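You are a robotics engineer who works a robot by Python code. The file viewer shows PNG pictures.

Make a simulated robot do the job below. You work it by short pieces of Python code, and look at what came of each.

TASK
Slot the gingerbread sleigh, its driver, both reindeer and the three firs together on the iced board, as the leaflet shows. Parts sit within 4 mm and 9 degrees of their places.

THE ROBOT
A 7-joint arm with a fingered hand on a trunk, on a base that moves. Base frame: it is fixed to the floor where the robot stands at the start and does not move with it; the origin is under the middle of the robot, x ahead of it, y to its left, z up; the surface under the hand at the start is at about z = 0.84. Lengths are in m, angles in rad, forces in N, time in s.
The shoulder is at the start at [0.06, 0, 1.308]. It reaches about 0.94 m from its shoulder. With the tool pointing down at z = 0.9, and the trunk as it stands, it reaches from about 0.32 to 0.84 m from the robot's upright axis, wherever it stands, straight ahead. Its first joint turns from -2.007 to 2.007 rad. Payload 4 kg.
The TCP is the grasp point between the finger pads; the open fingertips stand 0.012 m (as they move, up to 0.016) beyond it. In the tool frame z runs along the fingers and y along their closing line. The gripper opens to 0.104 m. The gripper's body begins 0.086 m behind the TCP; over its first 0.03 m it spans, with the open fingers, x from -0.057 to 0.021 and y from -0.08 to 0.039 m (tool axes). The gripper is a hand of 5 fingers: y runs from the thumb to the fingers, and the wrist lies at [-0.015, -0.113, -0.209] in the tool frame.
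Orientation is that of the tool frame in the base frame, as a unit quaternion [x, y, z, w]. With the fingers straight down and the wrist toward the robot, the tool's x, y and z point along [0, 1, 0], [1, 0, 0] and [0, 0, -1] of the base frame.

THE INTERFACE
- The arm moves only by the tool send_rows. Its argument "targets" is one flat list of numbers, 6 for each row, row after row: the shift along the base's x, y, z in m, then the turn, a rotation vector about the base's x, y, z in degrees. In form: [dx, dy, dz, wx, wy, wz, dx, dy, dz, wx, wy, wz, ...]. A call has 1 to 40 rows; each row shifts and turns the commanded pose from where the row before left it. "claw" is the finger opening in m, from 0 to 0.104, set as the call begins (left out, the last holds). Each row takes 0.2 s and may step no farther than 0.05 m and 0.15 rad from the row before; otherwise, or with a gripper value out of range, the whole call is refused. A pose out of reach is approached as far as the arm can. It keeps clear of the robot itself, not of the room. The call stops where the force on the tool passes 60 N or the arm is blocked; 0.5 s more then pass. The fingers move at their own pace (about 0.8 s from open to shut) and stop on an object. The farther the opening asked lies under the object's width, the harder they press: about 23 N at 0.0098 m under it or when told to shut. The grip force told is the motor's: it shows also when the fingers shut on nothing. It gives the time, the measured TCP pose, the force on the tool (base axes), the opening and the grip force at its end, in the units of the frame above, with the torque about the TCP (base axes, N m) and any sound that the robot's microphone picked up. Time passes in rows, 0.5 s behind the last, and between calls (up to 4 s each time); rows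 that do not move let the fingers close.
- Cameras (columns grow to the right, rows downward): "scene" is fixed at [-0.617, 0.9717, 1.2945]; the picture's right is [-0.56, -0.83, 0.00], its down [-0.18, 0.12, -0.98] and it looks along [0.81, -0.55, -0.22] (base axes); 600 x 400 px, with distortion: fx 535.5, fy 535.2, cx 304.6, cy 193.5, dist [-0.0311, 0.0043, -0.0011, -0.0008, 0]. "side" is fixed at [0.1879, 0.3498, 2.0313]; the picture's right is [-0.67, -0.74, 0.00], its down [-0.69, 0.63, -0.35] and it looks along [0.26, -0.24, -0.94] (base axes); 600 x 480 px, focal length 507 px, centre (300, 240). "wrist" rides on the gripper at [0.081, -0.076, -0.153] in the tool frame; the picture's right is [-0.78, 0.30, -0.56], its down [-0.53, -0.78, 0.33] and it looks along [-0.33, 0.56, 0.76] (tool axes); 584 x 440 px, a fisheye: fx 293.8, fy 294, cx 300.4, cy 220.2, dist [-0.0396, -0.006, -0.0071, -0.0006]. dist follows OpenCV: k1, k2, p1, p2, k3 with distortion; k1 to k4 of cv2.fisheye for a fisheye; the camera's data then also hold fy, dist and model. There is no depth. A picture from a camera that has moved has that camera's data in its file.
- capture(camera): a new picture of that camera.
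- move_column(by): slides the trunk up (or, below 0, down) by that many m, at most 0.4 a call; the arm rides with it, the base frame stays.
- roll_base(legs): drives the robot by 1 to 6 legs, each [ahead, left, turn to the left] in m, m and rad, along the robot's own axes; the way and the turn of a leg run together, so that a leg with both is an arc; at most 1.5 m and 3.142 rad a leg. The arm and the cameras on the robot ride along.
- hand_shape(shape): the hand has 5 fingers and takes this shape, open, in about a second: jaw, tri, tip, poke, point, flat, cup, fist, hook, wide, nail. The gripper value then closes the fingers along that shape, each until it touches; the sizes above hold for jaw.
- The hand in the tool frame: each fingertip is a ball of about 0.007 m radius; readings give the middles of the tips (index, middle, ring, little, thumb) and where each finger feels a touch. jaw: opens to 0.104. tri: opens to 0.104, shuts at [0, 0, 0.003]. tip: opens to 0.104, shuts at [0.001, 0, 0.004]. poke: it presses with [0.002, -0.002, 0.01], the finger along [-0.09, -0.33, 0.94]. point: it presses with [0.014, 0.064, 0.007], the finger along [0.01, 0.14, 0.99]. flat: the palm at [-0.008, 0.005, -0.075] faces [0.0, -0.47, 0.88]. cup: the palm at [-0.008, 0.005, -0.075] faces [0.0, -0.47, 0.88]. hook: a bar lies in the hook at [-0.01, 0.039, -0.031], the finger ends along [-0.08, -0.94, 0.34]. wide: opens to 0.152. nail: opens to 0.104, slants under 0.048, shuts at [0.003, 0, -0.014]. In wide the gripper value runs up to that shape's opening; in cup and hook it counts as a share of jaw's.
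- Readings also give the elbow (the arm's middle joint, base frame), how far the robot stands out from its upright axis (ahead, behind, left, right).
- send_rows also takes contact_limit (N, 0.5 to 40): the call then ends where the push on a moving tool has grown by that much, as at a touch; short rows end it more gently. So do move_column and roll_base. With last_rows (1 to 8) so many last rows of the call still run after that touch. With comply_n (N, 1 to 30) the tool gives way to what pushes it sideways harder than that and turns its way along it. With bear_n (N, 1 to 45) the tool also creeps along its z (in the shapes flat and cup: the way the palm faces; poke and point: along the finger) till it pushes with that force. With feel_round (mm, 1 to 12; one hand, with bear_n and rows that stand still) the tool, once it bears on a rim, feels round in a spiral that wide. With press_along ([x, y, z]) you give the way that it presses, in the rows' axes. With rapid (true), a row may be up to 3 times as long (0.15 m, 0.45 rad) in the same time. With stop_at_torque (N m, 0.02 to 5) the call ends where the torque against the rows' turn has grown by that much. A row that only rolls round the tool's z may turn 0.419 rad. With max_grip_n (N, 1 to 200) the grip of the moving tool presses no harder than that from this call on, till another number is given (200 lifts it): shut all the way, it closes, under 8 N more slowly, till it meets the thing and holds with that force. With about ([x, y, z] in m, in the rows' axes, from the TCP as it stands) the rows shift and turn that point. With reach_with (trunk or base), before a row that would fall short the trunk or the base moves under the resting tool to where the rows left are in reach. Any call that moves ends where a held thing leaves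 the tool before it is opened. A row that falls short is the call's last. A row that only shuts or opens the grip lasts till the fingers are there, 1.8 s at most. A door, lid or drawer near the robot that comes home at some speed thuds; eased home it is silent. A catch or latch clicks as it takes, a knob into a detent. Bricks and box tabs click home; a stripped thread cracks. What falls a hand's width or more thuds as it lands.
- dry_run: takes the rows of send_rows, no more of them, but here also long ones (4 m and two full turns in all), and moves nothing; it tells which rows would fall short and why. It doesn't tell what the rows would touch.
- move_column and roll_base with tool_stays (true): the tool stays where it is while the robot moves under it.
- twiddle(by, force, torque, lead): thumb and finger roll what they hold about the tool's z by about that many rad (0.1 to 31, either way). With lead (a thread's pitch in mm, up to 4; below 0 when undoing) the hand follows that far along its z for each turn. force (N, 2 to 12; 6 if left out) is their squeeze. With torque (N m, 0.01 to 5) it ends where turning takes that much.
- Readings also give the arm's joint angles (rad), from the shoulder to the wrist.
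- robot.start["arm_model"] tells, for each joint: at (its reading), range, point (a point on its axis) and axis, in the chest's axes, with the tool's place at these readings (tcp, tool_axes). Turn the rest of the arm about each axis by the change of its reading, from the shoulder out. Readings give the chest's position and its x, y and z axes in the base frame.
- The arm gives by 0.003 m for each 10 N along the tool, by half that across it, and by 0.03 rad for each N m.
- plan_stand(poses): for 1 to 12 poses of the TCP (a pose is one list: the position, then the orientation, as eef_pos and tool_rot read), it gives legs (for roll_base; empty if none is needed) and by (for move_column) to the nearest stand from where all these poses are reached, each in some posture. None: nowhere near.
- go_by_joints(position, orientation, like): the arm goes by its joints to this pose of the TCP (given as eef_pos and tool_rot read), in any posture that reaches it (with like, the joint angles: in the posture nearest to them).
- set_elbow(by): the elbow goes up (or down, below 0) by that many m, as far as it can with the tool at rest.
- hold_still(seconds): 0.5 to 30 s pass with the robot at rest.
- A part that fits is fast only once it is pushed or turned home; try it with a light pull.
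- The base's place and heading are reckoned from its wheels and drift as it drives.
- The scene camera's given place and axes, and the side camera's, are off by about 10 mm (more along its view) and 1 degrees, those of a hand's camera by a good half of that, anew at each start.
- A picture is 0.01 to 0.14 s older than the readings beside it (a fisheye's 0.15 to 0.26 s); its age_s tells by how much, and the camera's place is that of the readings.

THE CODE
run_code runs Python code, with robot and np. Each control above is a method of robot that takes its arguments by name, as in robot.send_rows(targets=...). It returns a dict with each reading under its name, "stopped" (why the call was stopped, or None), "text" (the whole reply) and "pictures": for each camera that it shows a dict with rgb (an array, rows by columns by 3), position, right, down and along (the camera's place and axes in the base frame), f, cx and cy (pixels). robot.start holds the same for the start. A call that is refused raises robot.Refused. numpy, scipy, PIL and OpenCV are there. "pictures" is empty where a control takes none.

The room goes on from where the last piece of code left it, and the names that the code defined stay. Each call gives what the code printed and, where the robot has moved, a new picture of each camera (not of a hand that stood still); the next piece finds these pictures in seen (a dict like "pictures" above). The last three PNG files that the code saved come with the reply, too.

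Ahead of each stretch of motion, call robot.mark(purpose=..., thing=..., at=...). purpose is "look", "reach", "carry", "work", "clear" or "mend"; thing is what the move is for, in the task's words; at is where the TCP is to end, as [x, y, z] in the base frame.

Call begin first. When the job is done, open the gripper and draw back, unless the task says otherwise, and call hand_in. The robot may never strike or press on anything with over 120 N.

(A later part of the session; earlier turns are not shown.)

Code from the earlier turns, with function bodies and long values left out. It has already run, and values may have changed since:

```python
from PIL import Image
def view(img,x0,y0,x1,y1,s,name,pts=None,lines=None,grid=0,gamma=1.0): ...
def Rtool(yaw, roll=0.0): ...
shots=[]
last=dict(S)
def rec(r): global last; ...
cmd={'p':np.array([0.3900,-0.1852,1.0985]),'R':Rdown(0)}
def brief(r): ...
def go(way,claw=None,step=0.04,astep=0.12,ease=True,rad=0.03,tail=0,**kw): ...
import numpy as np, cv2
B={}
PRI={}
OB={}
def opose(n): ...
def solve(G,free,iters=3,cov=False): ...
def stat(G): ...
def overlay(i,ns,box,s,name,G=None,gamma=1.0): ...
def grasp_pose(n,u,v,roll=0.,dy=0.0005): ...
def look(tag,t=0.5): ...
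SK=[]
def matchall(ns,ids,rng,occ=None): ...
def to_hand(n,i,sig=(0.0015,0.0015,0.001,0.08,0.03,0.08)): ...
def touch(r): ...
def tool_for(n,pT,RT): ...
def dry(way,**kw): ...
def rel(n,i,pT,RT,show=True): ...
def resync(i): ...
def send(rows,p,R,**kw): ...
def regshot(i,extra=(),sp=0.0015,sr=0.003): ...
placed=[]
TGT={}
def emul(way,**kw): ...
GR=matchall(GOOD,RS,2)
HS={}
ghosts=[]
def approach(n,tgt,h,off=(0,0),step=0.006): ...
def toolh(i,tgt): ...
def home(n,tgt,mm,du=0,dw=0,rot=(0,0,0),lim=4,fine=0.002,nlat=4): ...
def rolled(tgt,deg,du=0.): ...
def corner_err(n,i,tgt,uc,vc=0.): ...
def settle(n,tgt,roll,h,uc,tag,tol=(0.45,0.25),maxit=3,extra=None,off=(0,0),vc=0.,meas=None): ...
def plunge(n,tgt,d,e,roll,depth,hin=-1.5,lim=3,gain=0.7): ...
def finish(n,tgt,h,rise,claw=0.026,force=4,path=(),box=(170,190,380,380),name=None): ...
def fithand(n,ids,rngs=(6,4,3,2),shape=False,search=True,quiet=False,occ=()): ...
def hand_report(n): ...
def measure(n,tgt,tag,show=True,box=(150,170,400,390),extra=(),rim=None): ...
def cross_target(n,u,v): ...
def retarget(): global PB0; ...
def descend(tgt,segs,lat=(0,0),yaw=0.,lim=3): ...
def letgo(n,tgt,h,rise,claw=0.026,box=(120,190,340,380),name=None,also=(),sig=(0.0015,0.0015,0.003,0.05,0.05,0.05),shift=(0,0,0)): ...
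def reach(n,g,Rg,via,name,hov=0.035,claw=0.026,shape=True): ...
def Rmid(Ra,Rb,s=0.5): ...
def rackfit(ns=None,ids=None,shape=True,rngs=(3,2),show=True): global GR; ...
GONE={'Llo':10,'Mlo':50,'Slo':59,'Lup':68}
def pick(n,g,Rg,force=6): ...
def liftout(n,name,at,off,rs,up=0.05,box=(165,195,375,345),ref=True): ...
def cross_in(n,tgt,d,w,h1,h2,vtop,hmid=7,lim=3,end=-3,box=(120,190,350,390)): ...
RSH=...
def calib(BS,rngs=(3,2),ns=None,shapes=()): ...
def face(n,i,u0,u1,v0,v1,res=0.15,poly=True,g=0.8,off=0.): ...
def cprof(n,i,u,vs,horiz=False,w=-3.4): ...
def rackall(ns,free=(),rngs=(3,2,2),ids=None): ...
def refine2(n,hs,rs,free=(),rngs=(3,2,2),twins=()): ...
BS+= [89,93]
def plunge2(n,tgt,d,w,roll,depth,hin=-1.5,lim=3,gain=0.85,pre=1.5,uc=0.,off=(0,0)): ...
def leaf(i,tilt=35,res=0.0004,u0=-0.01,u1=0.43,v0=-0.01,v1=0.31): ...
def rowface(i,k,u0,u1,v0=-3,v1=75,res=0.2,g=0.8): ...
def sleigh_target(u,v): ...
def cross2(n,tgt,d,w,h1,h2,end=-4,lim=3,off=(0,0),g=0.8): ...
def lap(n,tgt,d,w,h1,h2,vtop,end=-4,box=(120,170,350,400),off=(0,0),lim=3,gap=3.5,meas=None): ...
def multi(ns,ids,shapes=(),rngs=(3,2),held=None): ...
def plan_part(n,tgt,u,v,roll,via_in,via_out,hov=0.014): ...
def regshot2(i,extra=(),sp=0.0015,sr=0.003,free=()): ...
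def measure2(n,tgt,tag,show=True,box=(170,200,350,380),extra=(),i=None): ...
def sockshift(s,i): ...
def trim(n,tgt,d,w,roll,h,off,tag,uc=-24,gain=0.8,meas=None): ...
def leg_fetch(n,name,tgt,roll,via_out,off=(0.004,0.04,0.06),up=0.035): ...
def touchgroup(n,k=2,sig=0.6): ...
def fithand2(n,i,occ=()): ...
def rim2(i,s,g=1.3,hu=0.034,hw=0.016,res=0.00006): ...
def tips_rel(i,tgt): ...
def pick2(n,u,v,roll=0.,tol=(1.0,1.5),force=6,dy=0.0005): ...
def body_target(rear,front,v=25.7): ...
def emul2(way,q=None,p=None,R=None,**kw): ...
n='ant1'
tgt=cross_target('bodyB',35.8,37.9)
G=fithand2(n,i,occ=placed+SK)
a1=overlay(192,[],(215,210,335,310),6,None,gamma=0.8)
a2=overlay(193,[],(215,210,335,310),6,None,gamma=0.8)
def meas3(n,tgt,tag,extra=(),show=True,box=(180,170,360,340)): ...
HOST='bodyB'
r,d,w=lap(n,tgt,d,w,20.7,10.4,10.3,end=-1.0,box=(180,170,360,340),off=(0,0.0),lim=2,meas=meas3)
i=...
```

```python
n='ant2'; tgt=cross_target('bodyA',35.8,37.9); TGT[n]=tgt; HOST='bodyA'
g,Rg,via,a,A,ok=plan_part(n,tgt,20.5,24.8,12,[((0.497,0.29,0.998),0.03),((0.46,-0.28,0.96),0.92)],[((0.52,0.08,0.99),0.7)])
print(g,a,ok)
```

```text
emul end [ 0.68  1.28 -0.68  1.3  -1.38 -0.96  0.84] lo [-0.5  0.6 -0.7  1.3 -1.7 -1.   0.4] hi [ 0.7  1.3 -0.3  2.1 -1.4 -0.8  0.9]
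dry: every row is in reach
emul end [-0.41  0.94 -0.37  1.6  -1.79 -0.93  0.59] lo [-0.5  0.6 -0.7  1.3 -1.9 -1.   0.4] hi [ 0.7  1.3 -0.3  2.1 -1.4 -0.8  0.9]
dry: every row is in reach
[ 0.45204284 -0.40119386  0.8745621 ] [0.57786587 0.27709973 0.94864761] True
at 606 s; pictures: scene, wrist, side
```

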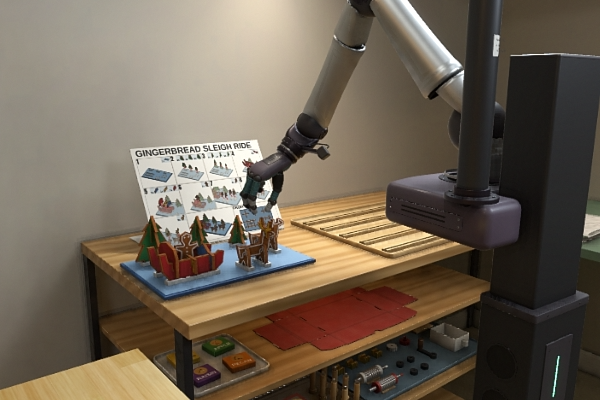

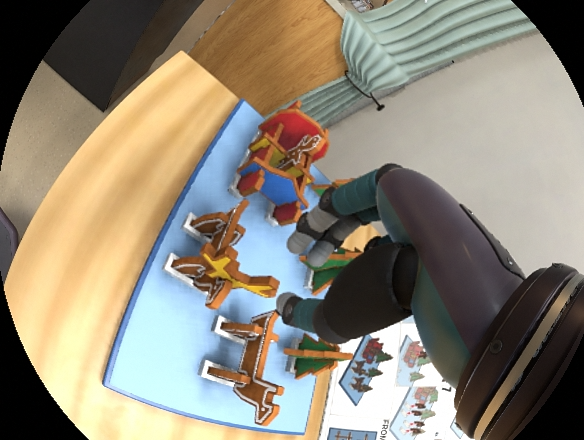

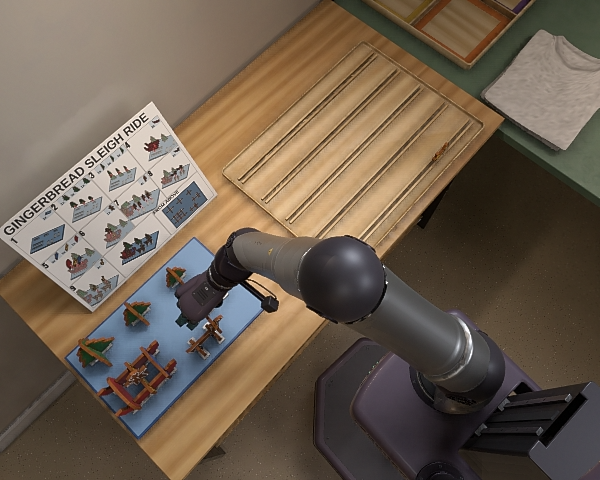

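```python
i=reach(n,g,Rg,via,'antlers (2 of 2)',hov=0.04,claw=0.026,shape=False); RSH.append(i)
```

```text
emul end [ 0.68  1.28 -0.68  1.3  -1.38 -0.96  0.84] lo [-0.5  0.6 -0.7  1.3 -1.7 -1.   0.4] hi [ 0.7  1.3 -0.3  2.1 -1.4 -0.8  0.9]
dry: every row is in reach
t 611.4 pos [0.4517, -0.4034, 0.9139] err [-0.3 -2.2 -0.7] rot err [-0.43 -0.14  0.24] F [0.0, 0.0, -0.3] T [0.0, -0.01, -0.01] gap 0.0236 grip 0.2 | stopped: None
     ["joints allow a turn about the tool's z of: [4.014, -5.061]"]
[0.653, 1.201, -0.709, 1.356, -1.421, -0.979, 0.864]
ant2@197:164/227 0.23 [-0.  -0.6  0.2 -0.5 -0.4 -0.1]
ant2 [ 0.4504 -0.3815  0.8459] [1.45 0.03 0.25]
[[4.7, 10.3], [4.2, 1.8], [6.0, -0.0], [12.9, -0.0], [13.3, 16.3], [31.9, 23.9], [32.8, 32.0], [22.3, 27.8], [23.8, 44.2], [15.4, 44.4], [10.6, 26.2], [0.0, 21.9]]
at 612 s; pictures: scene, wrist, side, a.png
```

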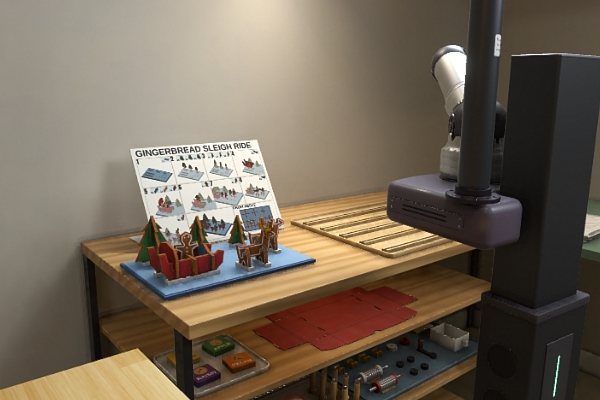

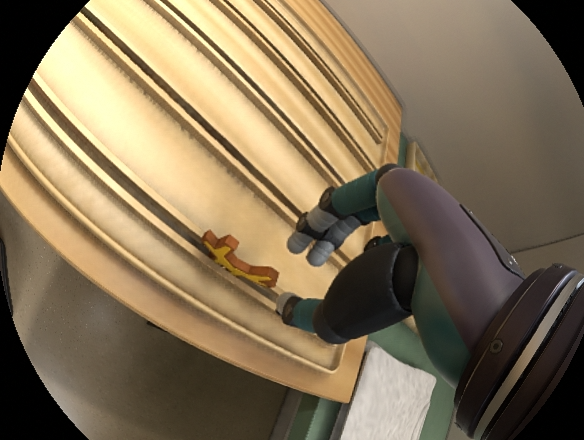

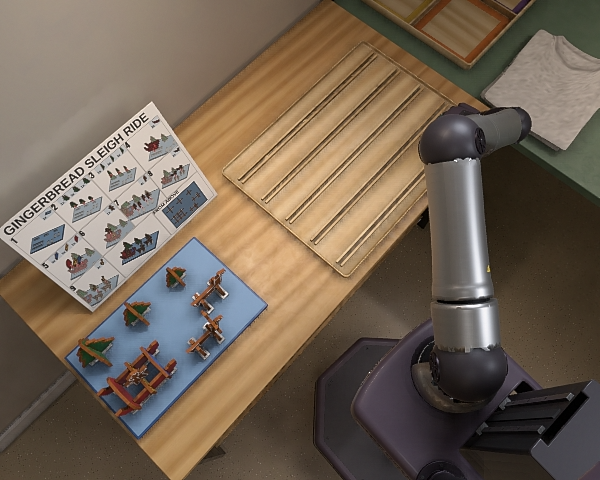

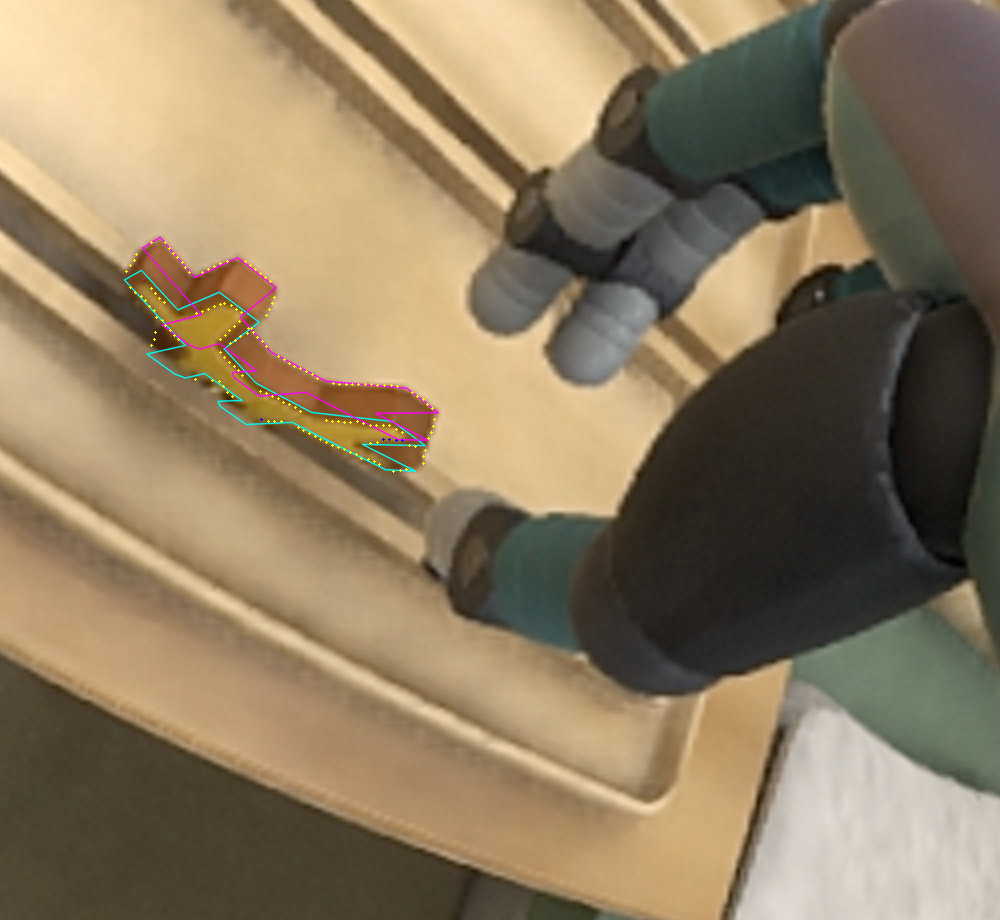

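```python
g,Rg=grasp_pose(n,20.5,24.8,roll=12,dy=0.001); r=go([(g+[0,0,0.012],Rg),(g,Rg)],step=0.016)
assert not r['stopped']
i=look(n+'_at'); PRI['shot%d'%i]=(PRI['shot%d'%i][0],np.array([0.001]*3+[0.0015]*3))
for rng in(4,2,2): G=matchall([n],[i],rng); solve(G,['shot%d'%i],3)
resync(i); e=(cmd['p']-g)@opose(n)[1]*1000; print('   at',e.round(1),stat(G))
if abs(e[0])>1.2 or abs(e[2])>1.4 or abs(e[1])>2.5:
    sh=-0.8*(cmd['p']-g); send([list(sh)+[0,0,0]],cmd['p']+sh,cmd['R'])
r=rec(robot.send_rows(targets=[0]*6,claw=0.0,max_grip_n=6)); brief(r)
i=look(n+'_grip'); resync(i); OB[n+'_r']=dict(OB[n]); B['po:'+n+'_r']=B['po:'+n].copy(); PRI['po:'+n+'_r']=PRI['po:'+n]; ghosts.append(n+'_r'); GONE[n]=i
to_hand(n,i); HS[n]=opose(n); hand_report(n); GR[:]=[q for q in GR if q['n']!=n]; print(touch(last))
tch=last['touch']; print(tch)
if last['finger_gap']>0.0008 and touch(last)[0].count('[')==4:
    i=liftout(n,'antlers (2 of 2)',a,(0.004,0.04,0.07),None,up=0.035,box=(200,205,345,320),ref=False)
    G=fithand2(n,i); overlay(i,[n],(210,205,340,310),7,'a.png',G,gamma=0.8)
```

```text
t 613.2 pos [0.4542, -0.3989, 0.8734] err [ 1.4  2.1 -1.2] rot err [ 0.29  0.25 -0.29] F [-0.4, -0.2, 0.0] T [-0.02, -0.02, 0.03] gap 0.0236 grip 0.0 | stopped: None
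     ["joints allow a turn about the tool's z of: [3.84, -5.061]"]
   at [-1.2  0.9 -1.2] ant2@198:165/261 0.29
t 614.4 pos [0.4529, -0.4002, 0.8747] err [-0.1  0.5  0.4] rot err [ 0.29  0.04 -0.04] F [-0.7, 0.4, -0.6] T [-0.01, -0.04, 0.0] gap 0.0236 grip 0.1 | stopped: None
     ["joints allow a turn about the tool's z of: [3.84, -5.061]"]
t 615.9 pos [0.4547, -0.4002, 0.8747] err [1.7 0.5 0.4] rot err [ 0.3  -0.12 -0.03] F [-0.1, -0.1, -0.1] T [0.02, 0.01, -0.05] gap 0.0 grip 5.8 | stopped: None
     ['mean force: [0.3, -0.06, 0.24]', 'touch: [[0.0096, 0.001, 0.0041], [-0.0088, 0.0006, 0.003], -, -, [0.0001, -0.0065, 0.003]]', "joints allow a turn about the tool's z of: [3.84, -5.061]"]
ant2 in tool [24.3 -1.9 24.1] turned [0. 0. 0.] pinch at [19.7  1.9 24.6]
['touch: [[0.0088, 0.001, 0.0051], [-0.0081, 0.0011, 0.0026], -, -, [-0.0003, -0.0066, 0.0039]]']
[[0.0088, 0.001, 0.0051], [-0.0081, 0.0011, 0.0026], None, None, [-0.0003, -0.0066, 0.0039]]
at 616 s; pictures: scene, wrist, side
```

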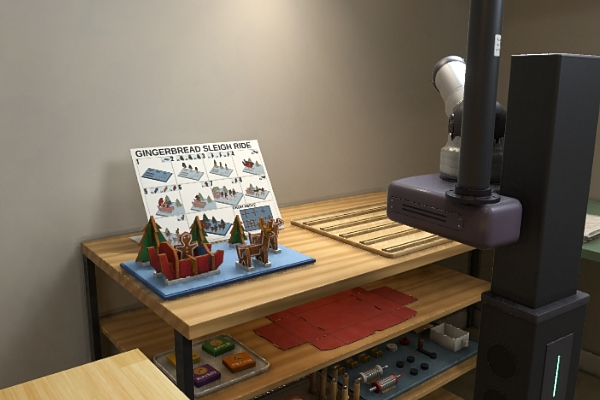

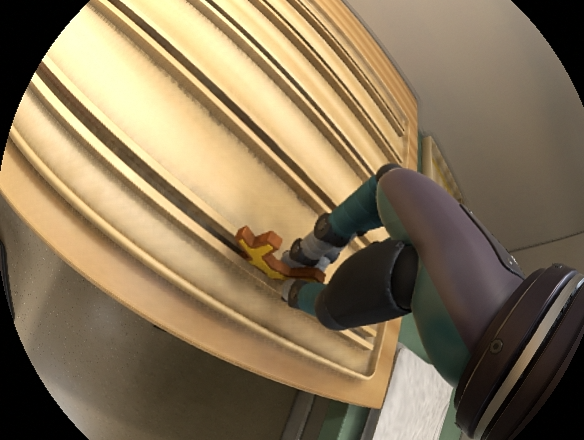

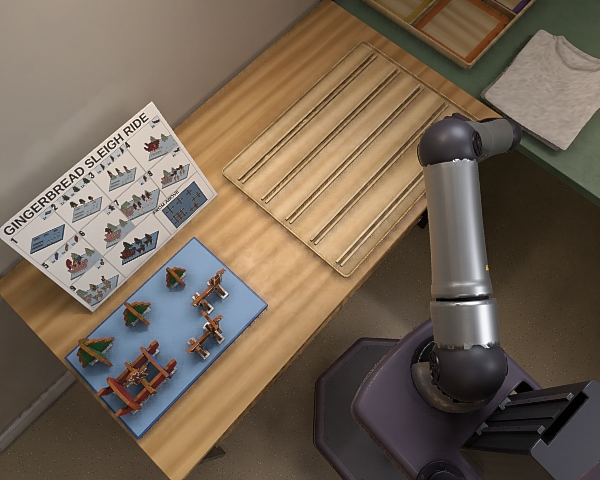

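```python
G=fithand2(n,i); print(last['fingertips'])
i=liftout(n,'antlers (2 of 2)',a,(0.004,0.04,0.07),None,up=0.035,box=(200,205,345,320),ref=False)
G=fithand2(n,i); overlay(i,[n],(210,205,340,310),7,'a.png',G,gamma=0.8)
```

```text
ant2 in tool [23.8 -1.9 24. ] turned [-0.3  0.1 -0. ] pinch at [19.1  1.7 24.4]
    ant2@199:151/227 0.30 97 touch [ 0.3 -0.1] [0.34 0.24 0.49 0.32 0.33 0.22]
[[0.0088, 0.0065, 0.0051], [-0.0088, 0.0074, 0.003], [-0.0246, -0.0078, -0.0636], [-0.0355, -0.0054, -0.0678], [-0.0003, -0.0115, 0.0046]]
t 617.9 pos [0.4594, -0.3588, 0.9442] err [ 1.3  1.3 -0.2] rot err [-0.1   0.09  0.15] F [-0.5, -0.4, 0.8] T [-0.02, -0.03, 0.01] gap 0.0018 grip 6.6 | stopped: None
     ['touch: [[0.0092, 0.002, 0.0043], [-0.0092, 0.0033, 0.0037], -, -, [0.0006, -0.0045, 0.0033]]', "joints allow a turn about the tool's z of: [4.189, -5.061]"]
ant2 in tool [26.6 -1.6 20.5] turned [-3.9  5.2 -0.8] pinch at [20.7  0.2 23.6]
    ant2@200:198/252 0.27
['touch: [[0.0087, 0.0031, 0.0042], [-0.0088, 0.0025, 0.0039], -, -, [0.001, -0.0038, 0.0033]]']
ant2 in tool [26.6 -1.6 20.6] turned [-4.   5.2 -0.7] pinch at [20.6  0.1 23.7]
    ant2@200:198/252 0.29 136 touch [0.3 0.5] [0.3  0.23 0.4  0.25 0.21 0.2 ]
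at 618 s; pictures: scene, wrist, side, a.png
```

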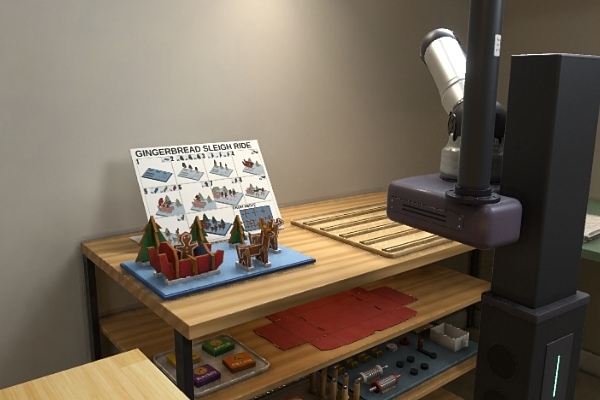

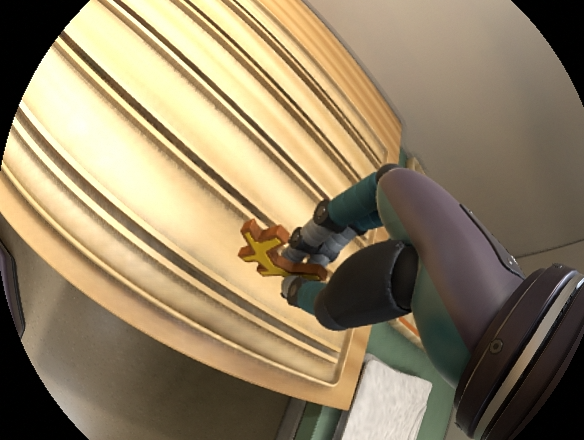

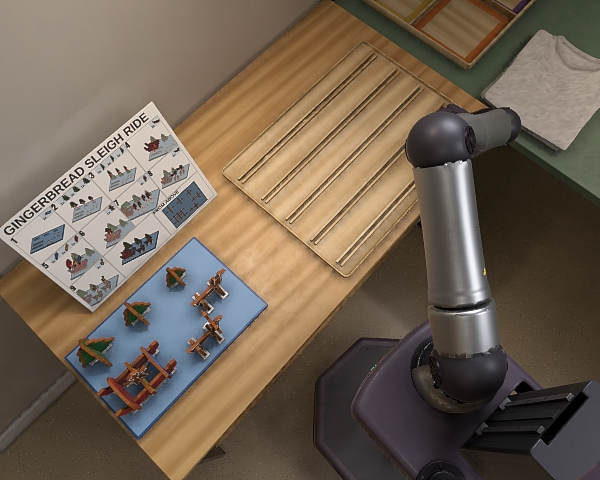

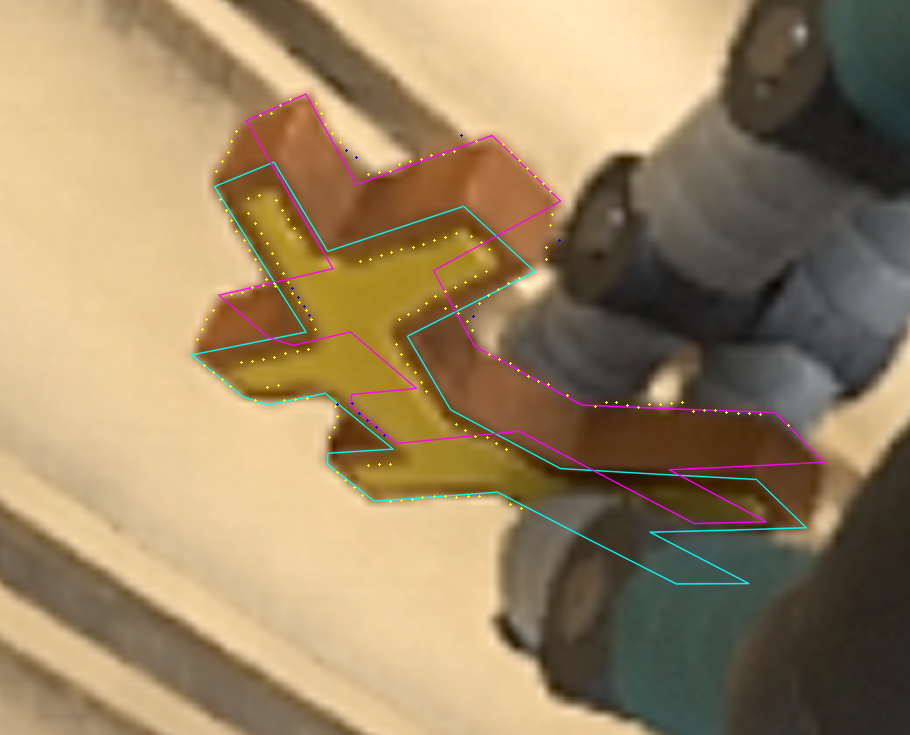

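```python
a,A=tool_for(n,tgt[0]+tgt[1][:,2]*0.031,tgt[1]); print(a,A.round(2))
way=[(np.array([0.54,0.10,0.992]),Rmid(cmd['R'],A,0.75)),(a+[0.0,-0.05,0.020],A),(a+[0,0,0.013],A),(a,A)]
emul(way+[(a-[0,0,0.033],A)],rad=0.04)
if dry(way+[(a-[0,0,0.033],A)],rad=0.04):
    r=go(way,rad=0.04); print(r['joint angles'])
    i,d,w=meas3(n,tgt,n+'_hover',extra=placed,box=(170,170,370,370))
```

```text
[0.57765335 0.27694578 0.97845841] [[-0.95 -0.09  0.29]
 [-0.08  0.99  0.07]
 [-0.29  0.04 -0.96]]
emul end [-0.37  0.9  -0.33  1.67 -1.68 -0.91  0.42] lo [-0.4  0.7 -0.7  1.5 -1.8 -1.   0.4] hi [ 0.5  1.1 -0.3  2.  -1.4 -0.9  0.9]
dry: every row is in reach
t 623.4 pos [0.5769, 0.2778, 0.9798] err [-0.8  0.9  1.3] rot err [ 0.44 -0.   -0.11] F [0.4, -0.1, -0.7] T [0.0, 0.04, -0.02] gap 0.0008 grip 6.3 | stopped: None
     ['touch: [[0.0093, 0.0031, 0.004], [-0.0091, 0.0027, 0.0038], -, -, [-0.0002, -0.0045, 0.0023]]', "joints allow a turn about the tool's z of: [2.094, -4.538]"]
[-0.398, 0.827, -0.365, 1.693, -1.719, -0.934, 0.478]
ant2 in tool [25.9 -1.5 21. ] turned [-1.7  5.6  2. ] pinch at [19.7 -0.  24. ]
    ant2@201:192/228 0.26 134 touch [ 1.4 -0.5] [0.33 0.21 0.43 0.24 0.23 0.18]
    tool [17.61 -0.41 60.24]
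REL ant2 offset u,w,v mm [-1.14 -0.59 32.58] rot deg [2.56 0.53 2.82]
at 624 s; pictures: scene, wrist, side, a.png
```

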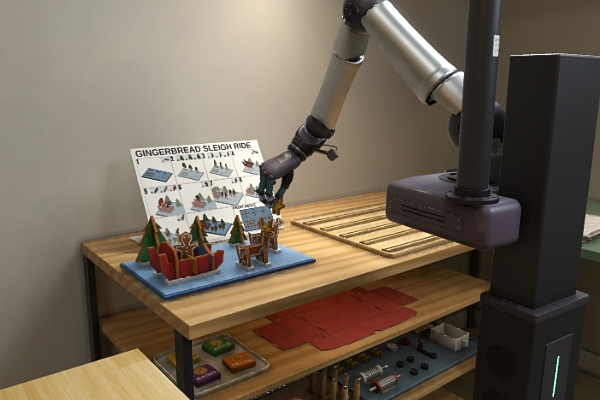

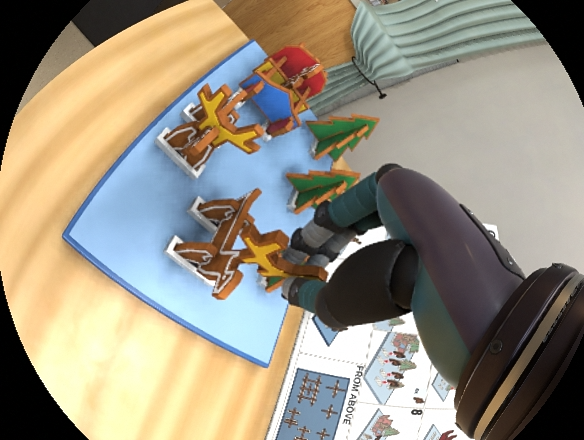

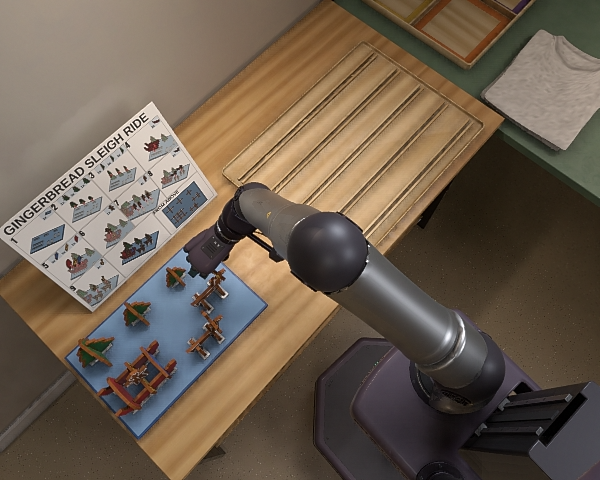

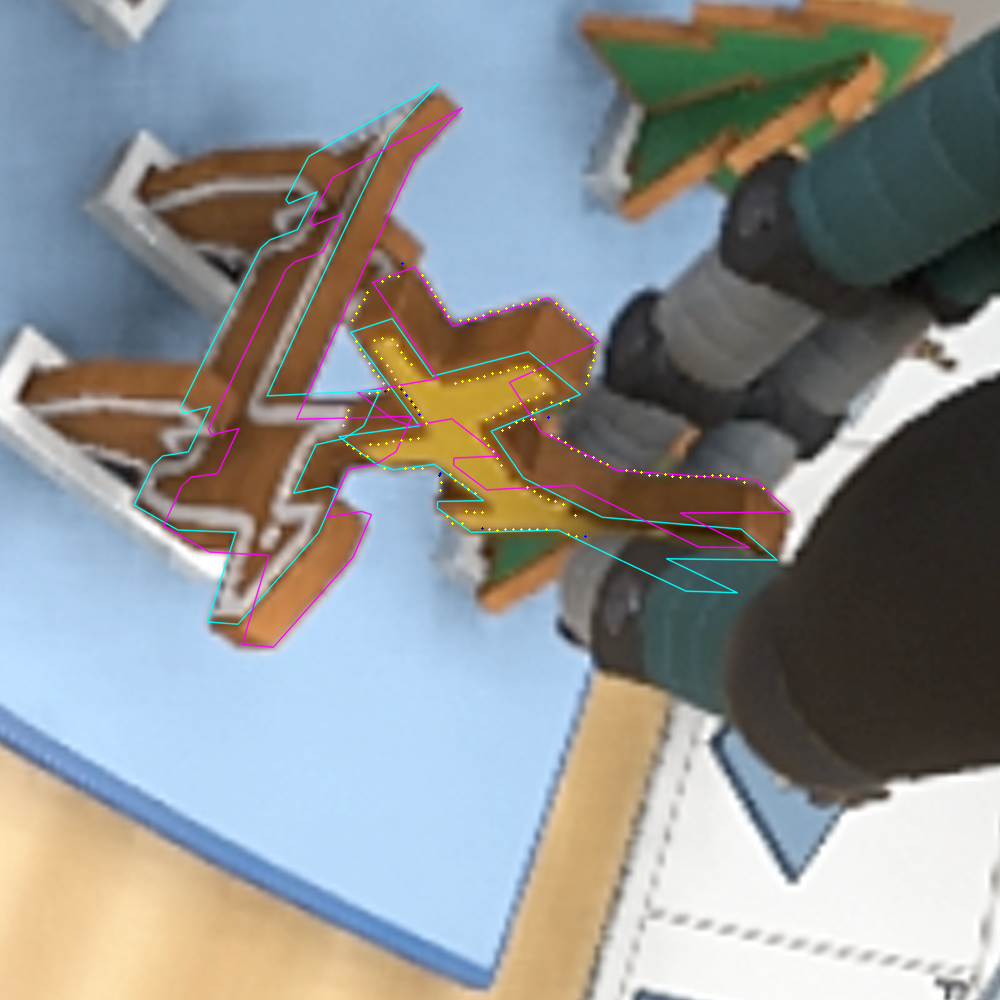

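```python
r,d,w=lap(n,tgt,d+[0,0.9,0],w,20.7,10.4,10.3,end=-1.0,box=(180,170,360,340),off=(0,0.0),lim=2,meas=meas3); print(last['mean force'])
```

```text
t 625.6 pos [0.5787, 0.2776, 0.9615] err [ 2.   1.6 -0. ] rot err [-0.06 -0.19  0.23] F [0.6, -0.2, -0.4] T [0.01, 0.0, 0.01] gap 0.0012 grip 5.7 | stopped: None
     ['touch: [[0.0092, 0.0037, 0.0047], [-0.008, 0.003, 0.0036], -, -, [-0.0004, -0.0045, 0.0027]]', "joints allow a turn about the tool's z of: [1.92, -4.712]"]
   went down 18.4
ant2 in tool [25.5 -0.9 21.1] turned [-1.2  5.   0.7] pinch at [19.5 -0.  23.7]
    ant2@202:175/222 0.28 123 touch [ 1.8 -0.4] [0.37 0.24 0.48 0.27 0.27 0.2 ]
    tool [20.09 -0.03 40.77]
REL ant2 offset u,w,v mm [ 1.76  1.22 13.26] rot deg [ 3.1   0.01 -0.92]
   slot top [ 1.76  0.66 23.55]
t 628.4 pos [0.5774, 0.2773, 0.9475] err [0.3 1.3 1.1] rot err [-0.11 -0.21  0.02] F [-0.2, -0.3, 1.6] T [0.0, 0.02, -0.02] gap 0.002 grip 6.3 | stopped: None
     ['touch: [[0.0094, 0.0029, 0.0038], [-0.0103, 0.0034, 0.0048], -, -, [0.0003, -0.0042, 0.0034]]', "joints allow a turn about the tool's z of: [2.094, -4.538]"]
   went down 13.8
ant2 in tool [26.1 -3.5 19.2] turned [-7.7  7.5  0.9] pinch at [19.7  0.  23. ]
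    ant2@203:186/210 0.29 129 touch [1.7 0.7] [0.31 0.25 0.38 0.31 0.27 0.21]
    tool [18.01 -0.66 28.03]
REL ant2 offset u,w,v mm [-1.59 -2.49  2.14] rot deg [-3.68  2.68  0.02]
t 628.9 pos [0.5762, 0.2773, 0.9469] err [-0.1  1.6 -1.1] rot err [ 0.11 -0.31 -0.06] F [-0.4, -0.1, 0.7] T [0.05, 0.01, 0.01] gap 0.002 grip 5.9 | stopped: None
     ['mean force: [0.71, -0.04, 1.73]', 'touch: [[0.0093, 0.0033, 0.0037], [-0.0102, 0.0037, 0.0038], -, -, [0.0, -0.0041, 0.0032]]']
[0.71, -0.04, 1.73]
at 629 s; pictures: scene, wrist, side, a.png
```

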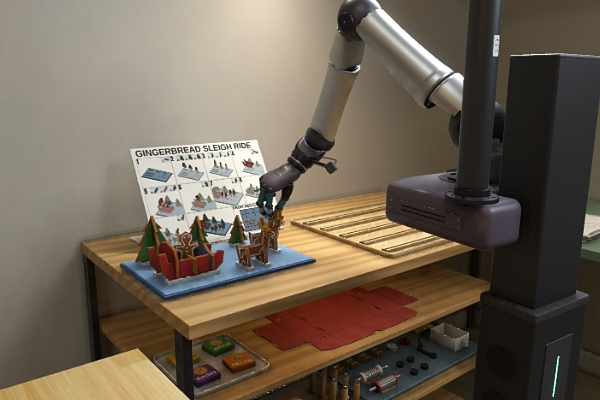

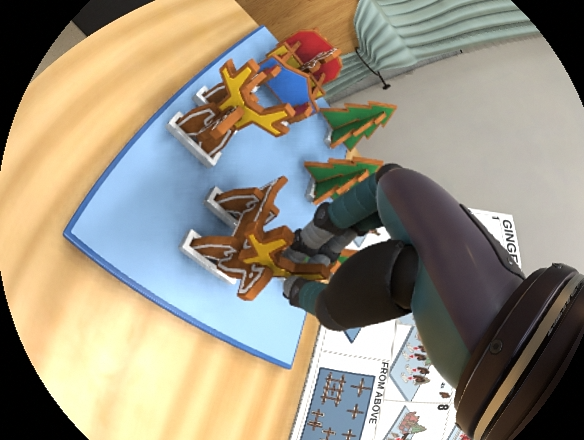

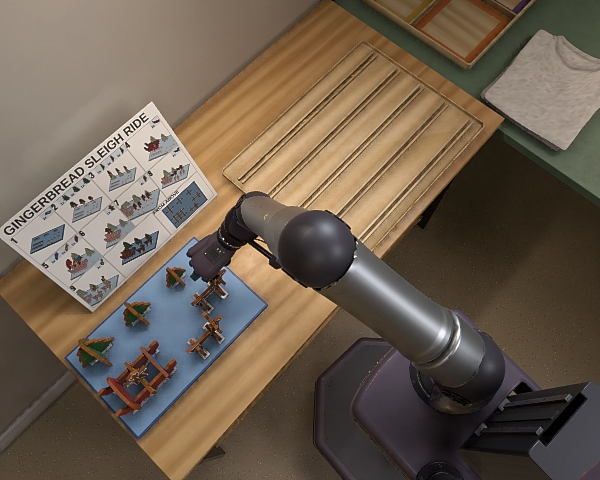

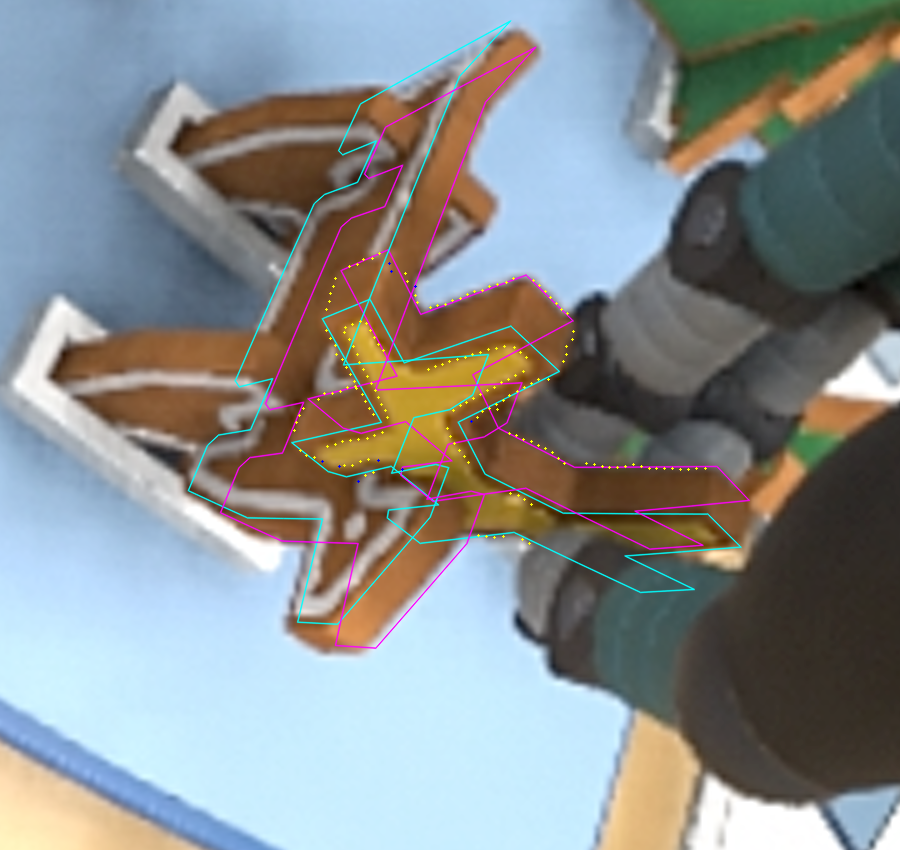

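```python
i=letgo(n,tgt,0.0,0.042,claw=0.026,box=(150,170,360,340),name='antlers (2 of 2)',also=('bodyA',),sig=(0.0015,0.0015,0.003,0.07,0.07,0.07)); BS.append(i)
Image.fromarray(face(n,i,-42,42,-25,52,res=0.1)).save('b.png')
```

```text
t 630.6 pos [0.5762, 0.2773, 0.9465] err [-0.1  1.6 -1.5] rot err [ 0.12 -0.42 -0.07] F [0.1, -0.4, -0.2] T [0.03, -0.02, 0.04] gap 0.0251 grip 0.0 | stopped: None
     ['mean force: [0.2, -0.1, 0.48]', "joints allow a turn about the tool's z of: [2.094, -4.538]"]
t 631.8 pos [0.5777, 0.2776, 0.9882] err [ 1.4  1.9 -1.8] rot err [ 0.12 -0.42 -0.07] F [0.0, 0.4, 0.2] T [0.01, -0.01, -0.01] gap 0.0251 grip 0.1 | stopped: None
     ["joints allow a turn about the tool's z of: [2.094, -4.712]"]
PLACED ant2 offset [ 0.22 -0.68  1.57] rot [ 0.28  0.34 -0.1 ]
PLACED bodyA offset [ 0.22 -0.54  0.81] rot [-0.65  0.05 -0.75]
     ant2@204:176/231 0.25 bodyA@204:158/206 0.24
at 632 s; pictures: scene, wrist, side, a.png, b.png
```

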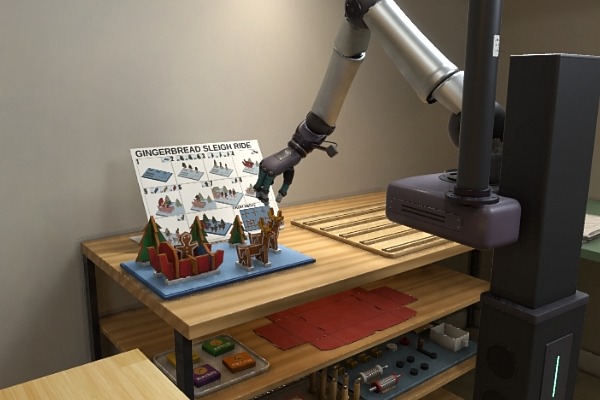

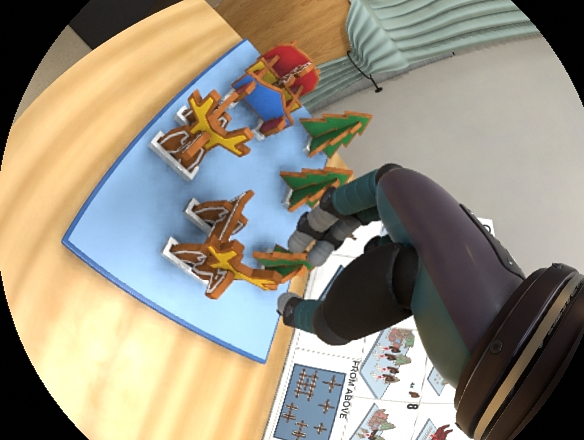

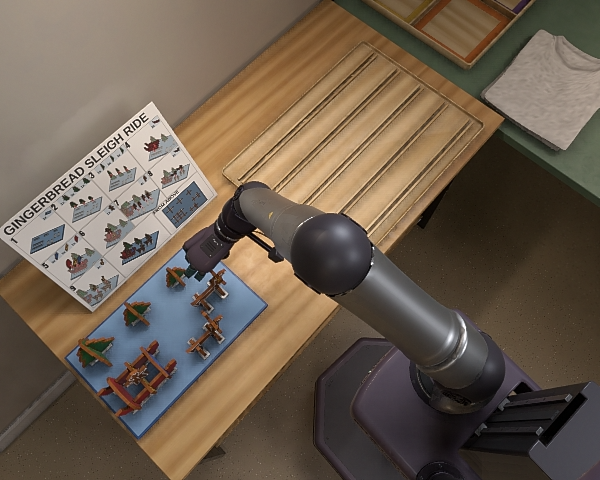

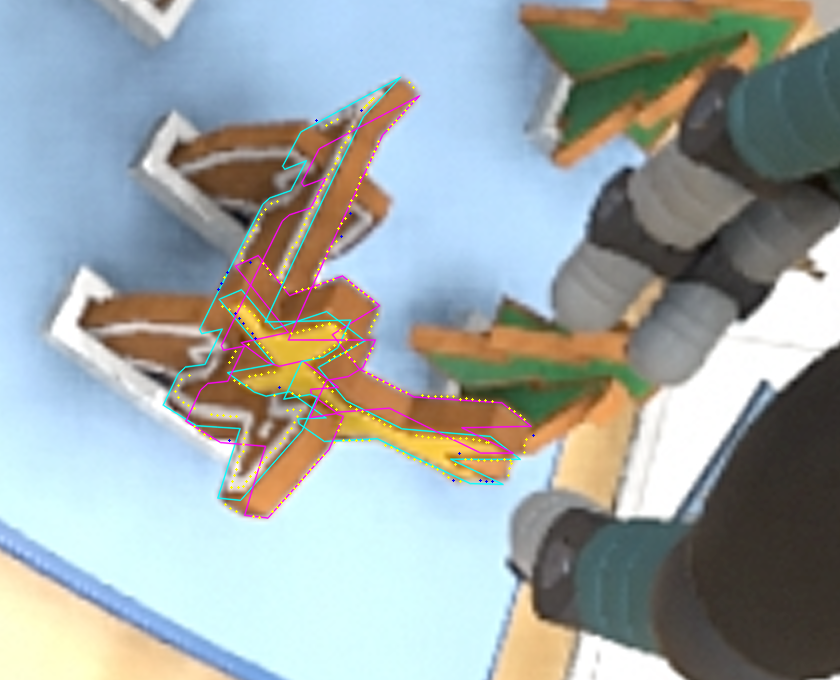

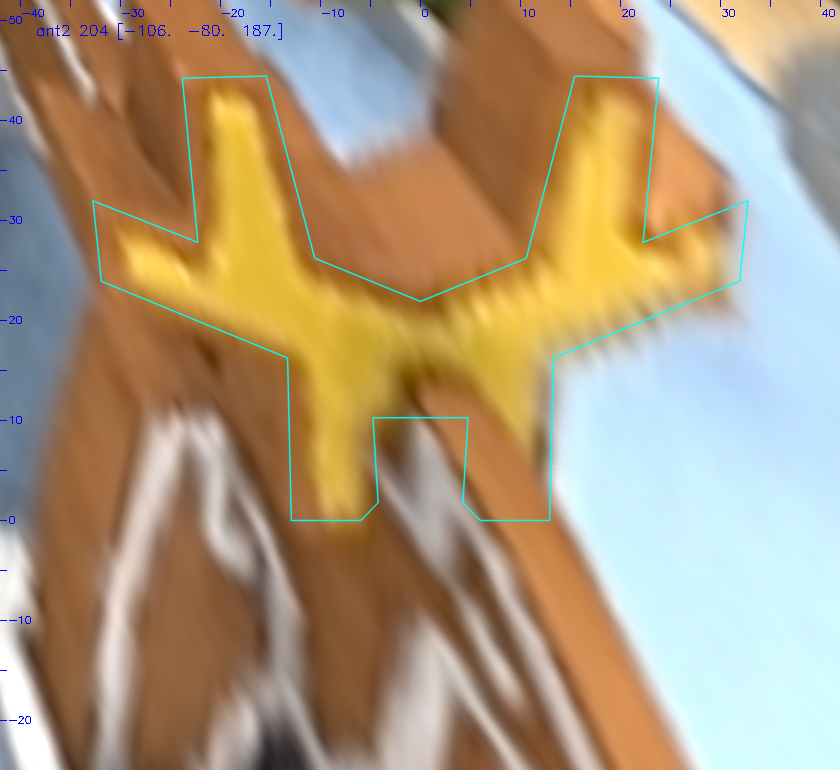

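```python
pe=np.array([0.49,0.14,1.06]); Re=Rtool(80,8)
way=[(cmd['p']+[0,-0.02,0.03],cmd['R']),(pe,Re)]
emul(way,rad=0.04)
if dry(way,rad=0.04):
    robot.mark(purpose='clear',thing='finished sleigh ride',at=list(pe))
    r=go(way,claw=0.06,rad=0.04); i=look('final',1.0); print(i)
    GB=regshot(i,placed); print(stat(GB))
    Image.fromarray(view(shots[i]['rgb'],120,0,420,300,4,None,gamma=0.85)).save('a.png')
```

```text
emul end [-0.33  0.5  -0.6   1.97 -1.98 -1.05  0.72] lo [-0.4  0.5 -0.6  1.7 -2.  -1.   0.5] hi [-0.3  0.8 -0.4  2.  -1.7 -0.9  0.7]
dry: every row is in reach
t 634.0 pos [0.491, 0.1426, 1.0583] err [ 1.   2.6 -1.7] rot err [-0.03 -0.52 -0.12] F [0.2, 0.9, -0.3] T [0.0, 0.03, 0.02] gap 0.0587 grip 0.0 | stopped: None
     ["joints allow a turn about the tool's z of: [5.061, -4.712]"]
205
s_M@205:10/10 0.07 s_near@205:8/19 1.00 s_d1a@205:11/22 0.24 s_d1b@205:33/48 0.18 s_d2a@205:19/29 0.24 s_d2b@205:27/43 0.23 Mlo@205:39/68 0.24 Lup@205:84/160 0.13 Mup@205:72/135 0.15 sideA@205:33/47 0.24 sideB@205:41/61 0.18 seat@205:53/62 0.25 blue@205:61/100 0.34 back@205:69/82 0.16 man@205:22/47 0.23 leg2@205:19/26 0.10 leg1@205:34/43 0.08 leg3@205:34/43 0.19 leg4@205:30/37 0.16 bodyB@205:29/68 0.24 bodyA@205:78/116 0.22 ant1@205:93/130 0.28 ant2@205:39/54 0.22
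at 635 s; pictures: scene, wrist, side, a.png
```

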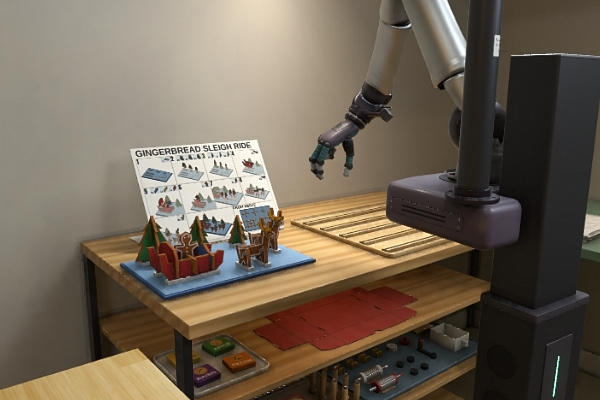

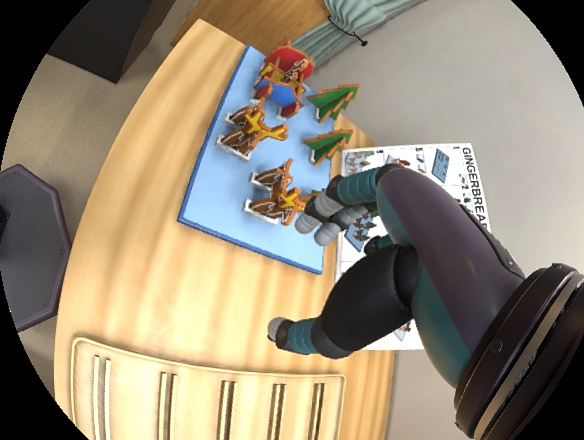

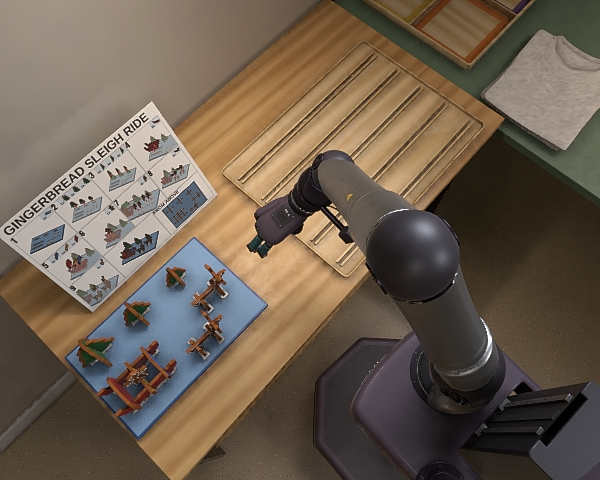

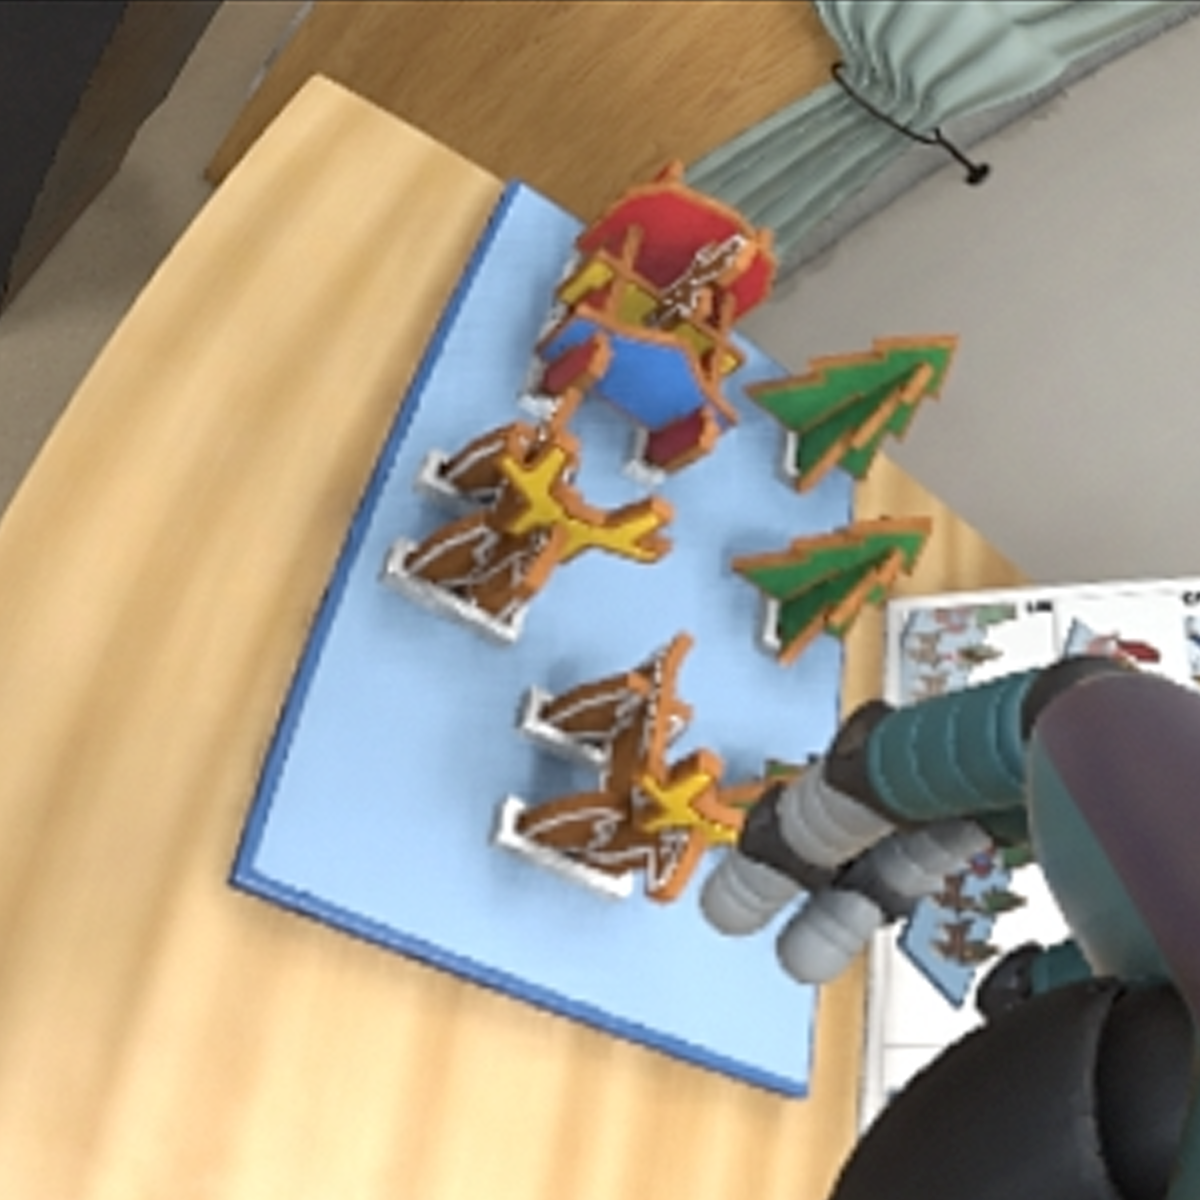

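```python
ids=[176,180,185,188,196,201,202,204,205]
G=multi(list(placed),ids)
for m,h in (('ant1','bodyB'),('ant2','bodyA')):
    p,R=opose(m); pb,Rb=opose(h); print(m,'in body',((p-pb)@Rb*1000).round(1))
```

```text
Llo [-0.01  0.54  0.11] [ 0.4  -0.08 -1.17] z 0.8543
   Mlo [-0.52  0.97  0.09] [ 0.45  0.11 -0.84] z 0.854
   Slo [ 0.24  1.23 -0.55] [ 0.51 -0.11  0.84] z 0.8534
   Lup [-0.42  0.47  0.52] [ 0.25 -0.04  0.75] z 0.8656
   Mup [-0.65  0.26  0.54] [-0.1   0.61  1.53] z 0.8656
   Sup [0.25 1.13 0.19] [0.6  0.52 4.39] z 0.8651
   sideA [0.49 0.71 0.4 ] [0.22 0.02 0.1 ] z 0.8546
   sideB [0.5  0.62 0.37] [ 0.34 -0.06  0.07] z 0.8548
   seat [ 0.22 -0.3   1.43] [ 0.65 -0.02 -0.27] z 0.8702
   blue [0.91 0.81 3.14] [ 0.91 -0.14 -0.77] z 0.8711
   back [-0.42 -0.96  0.97] [-0.01 -0.45  0.21] z 0.8711
   man [0.95 0.26 0.72] [-0.22 -0.22 -0.52] z 0.8765
   leg2 [ 0.52  0.02 -0.39] [-0.25  0.25 -0.25] z 0.854
   leg1 [-0.26  0.47 -0.02] [ 0.01  0.26 -0.4 ] z 0.8544
   leg3 [ 0.16 -0.16  0.04] [-0.52  0.48 -0.02] z 0.8544
   leg4 [ 0.36  0.46 -0.3 ] [-0.11  0.24 -0.14] z 0.854
   bodyB [ 0.06 -0.35 -0.94] [-0.2   0.34 -0.27] z 0.8809
   bodyA [-0.23 -0.65  0.65] [-0.87  0.17  0.01] z 0.8812
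   ant1 [0.17 0.83 1.28] [ 0.12  0.   -3.37] z 0.9207
   ant2 [ 0.1  -0.61  1.6 ] [ 0.21  0.2  -0.18] z 0.9216
ant1 in body [35.2  0.3 40. ]
ant2 in body [36.1 -0.2 40.5]
at 635 s; pictures: none, as the robot has not moved
```

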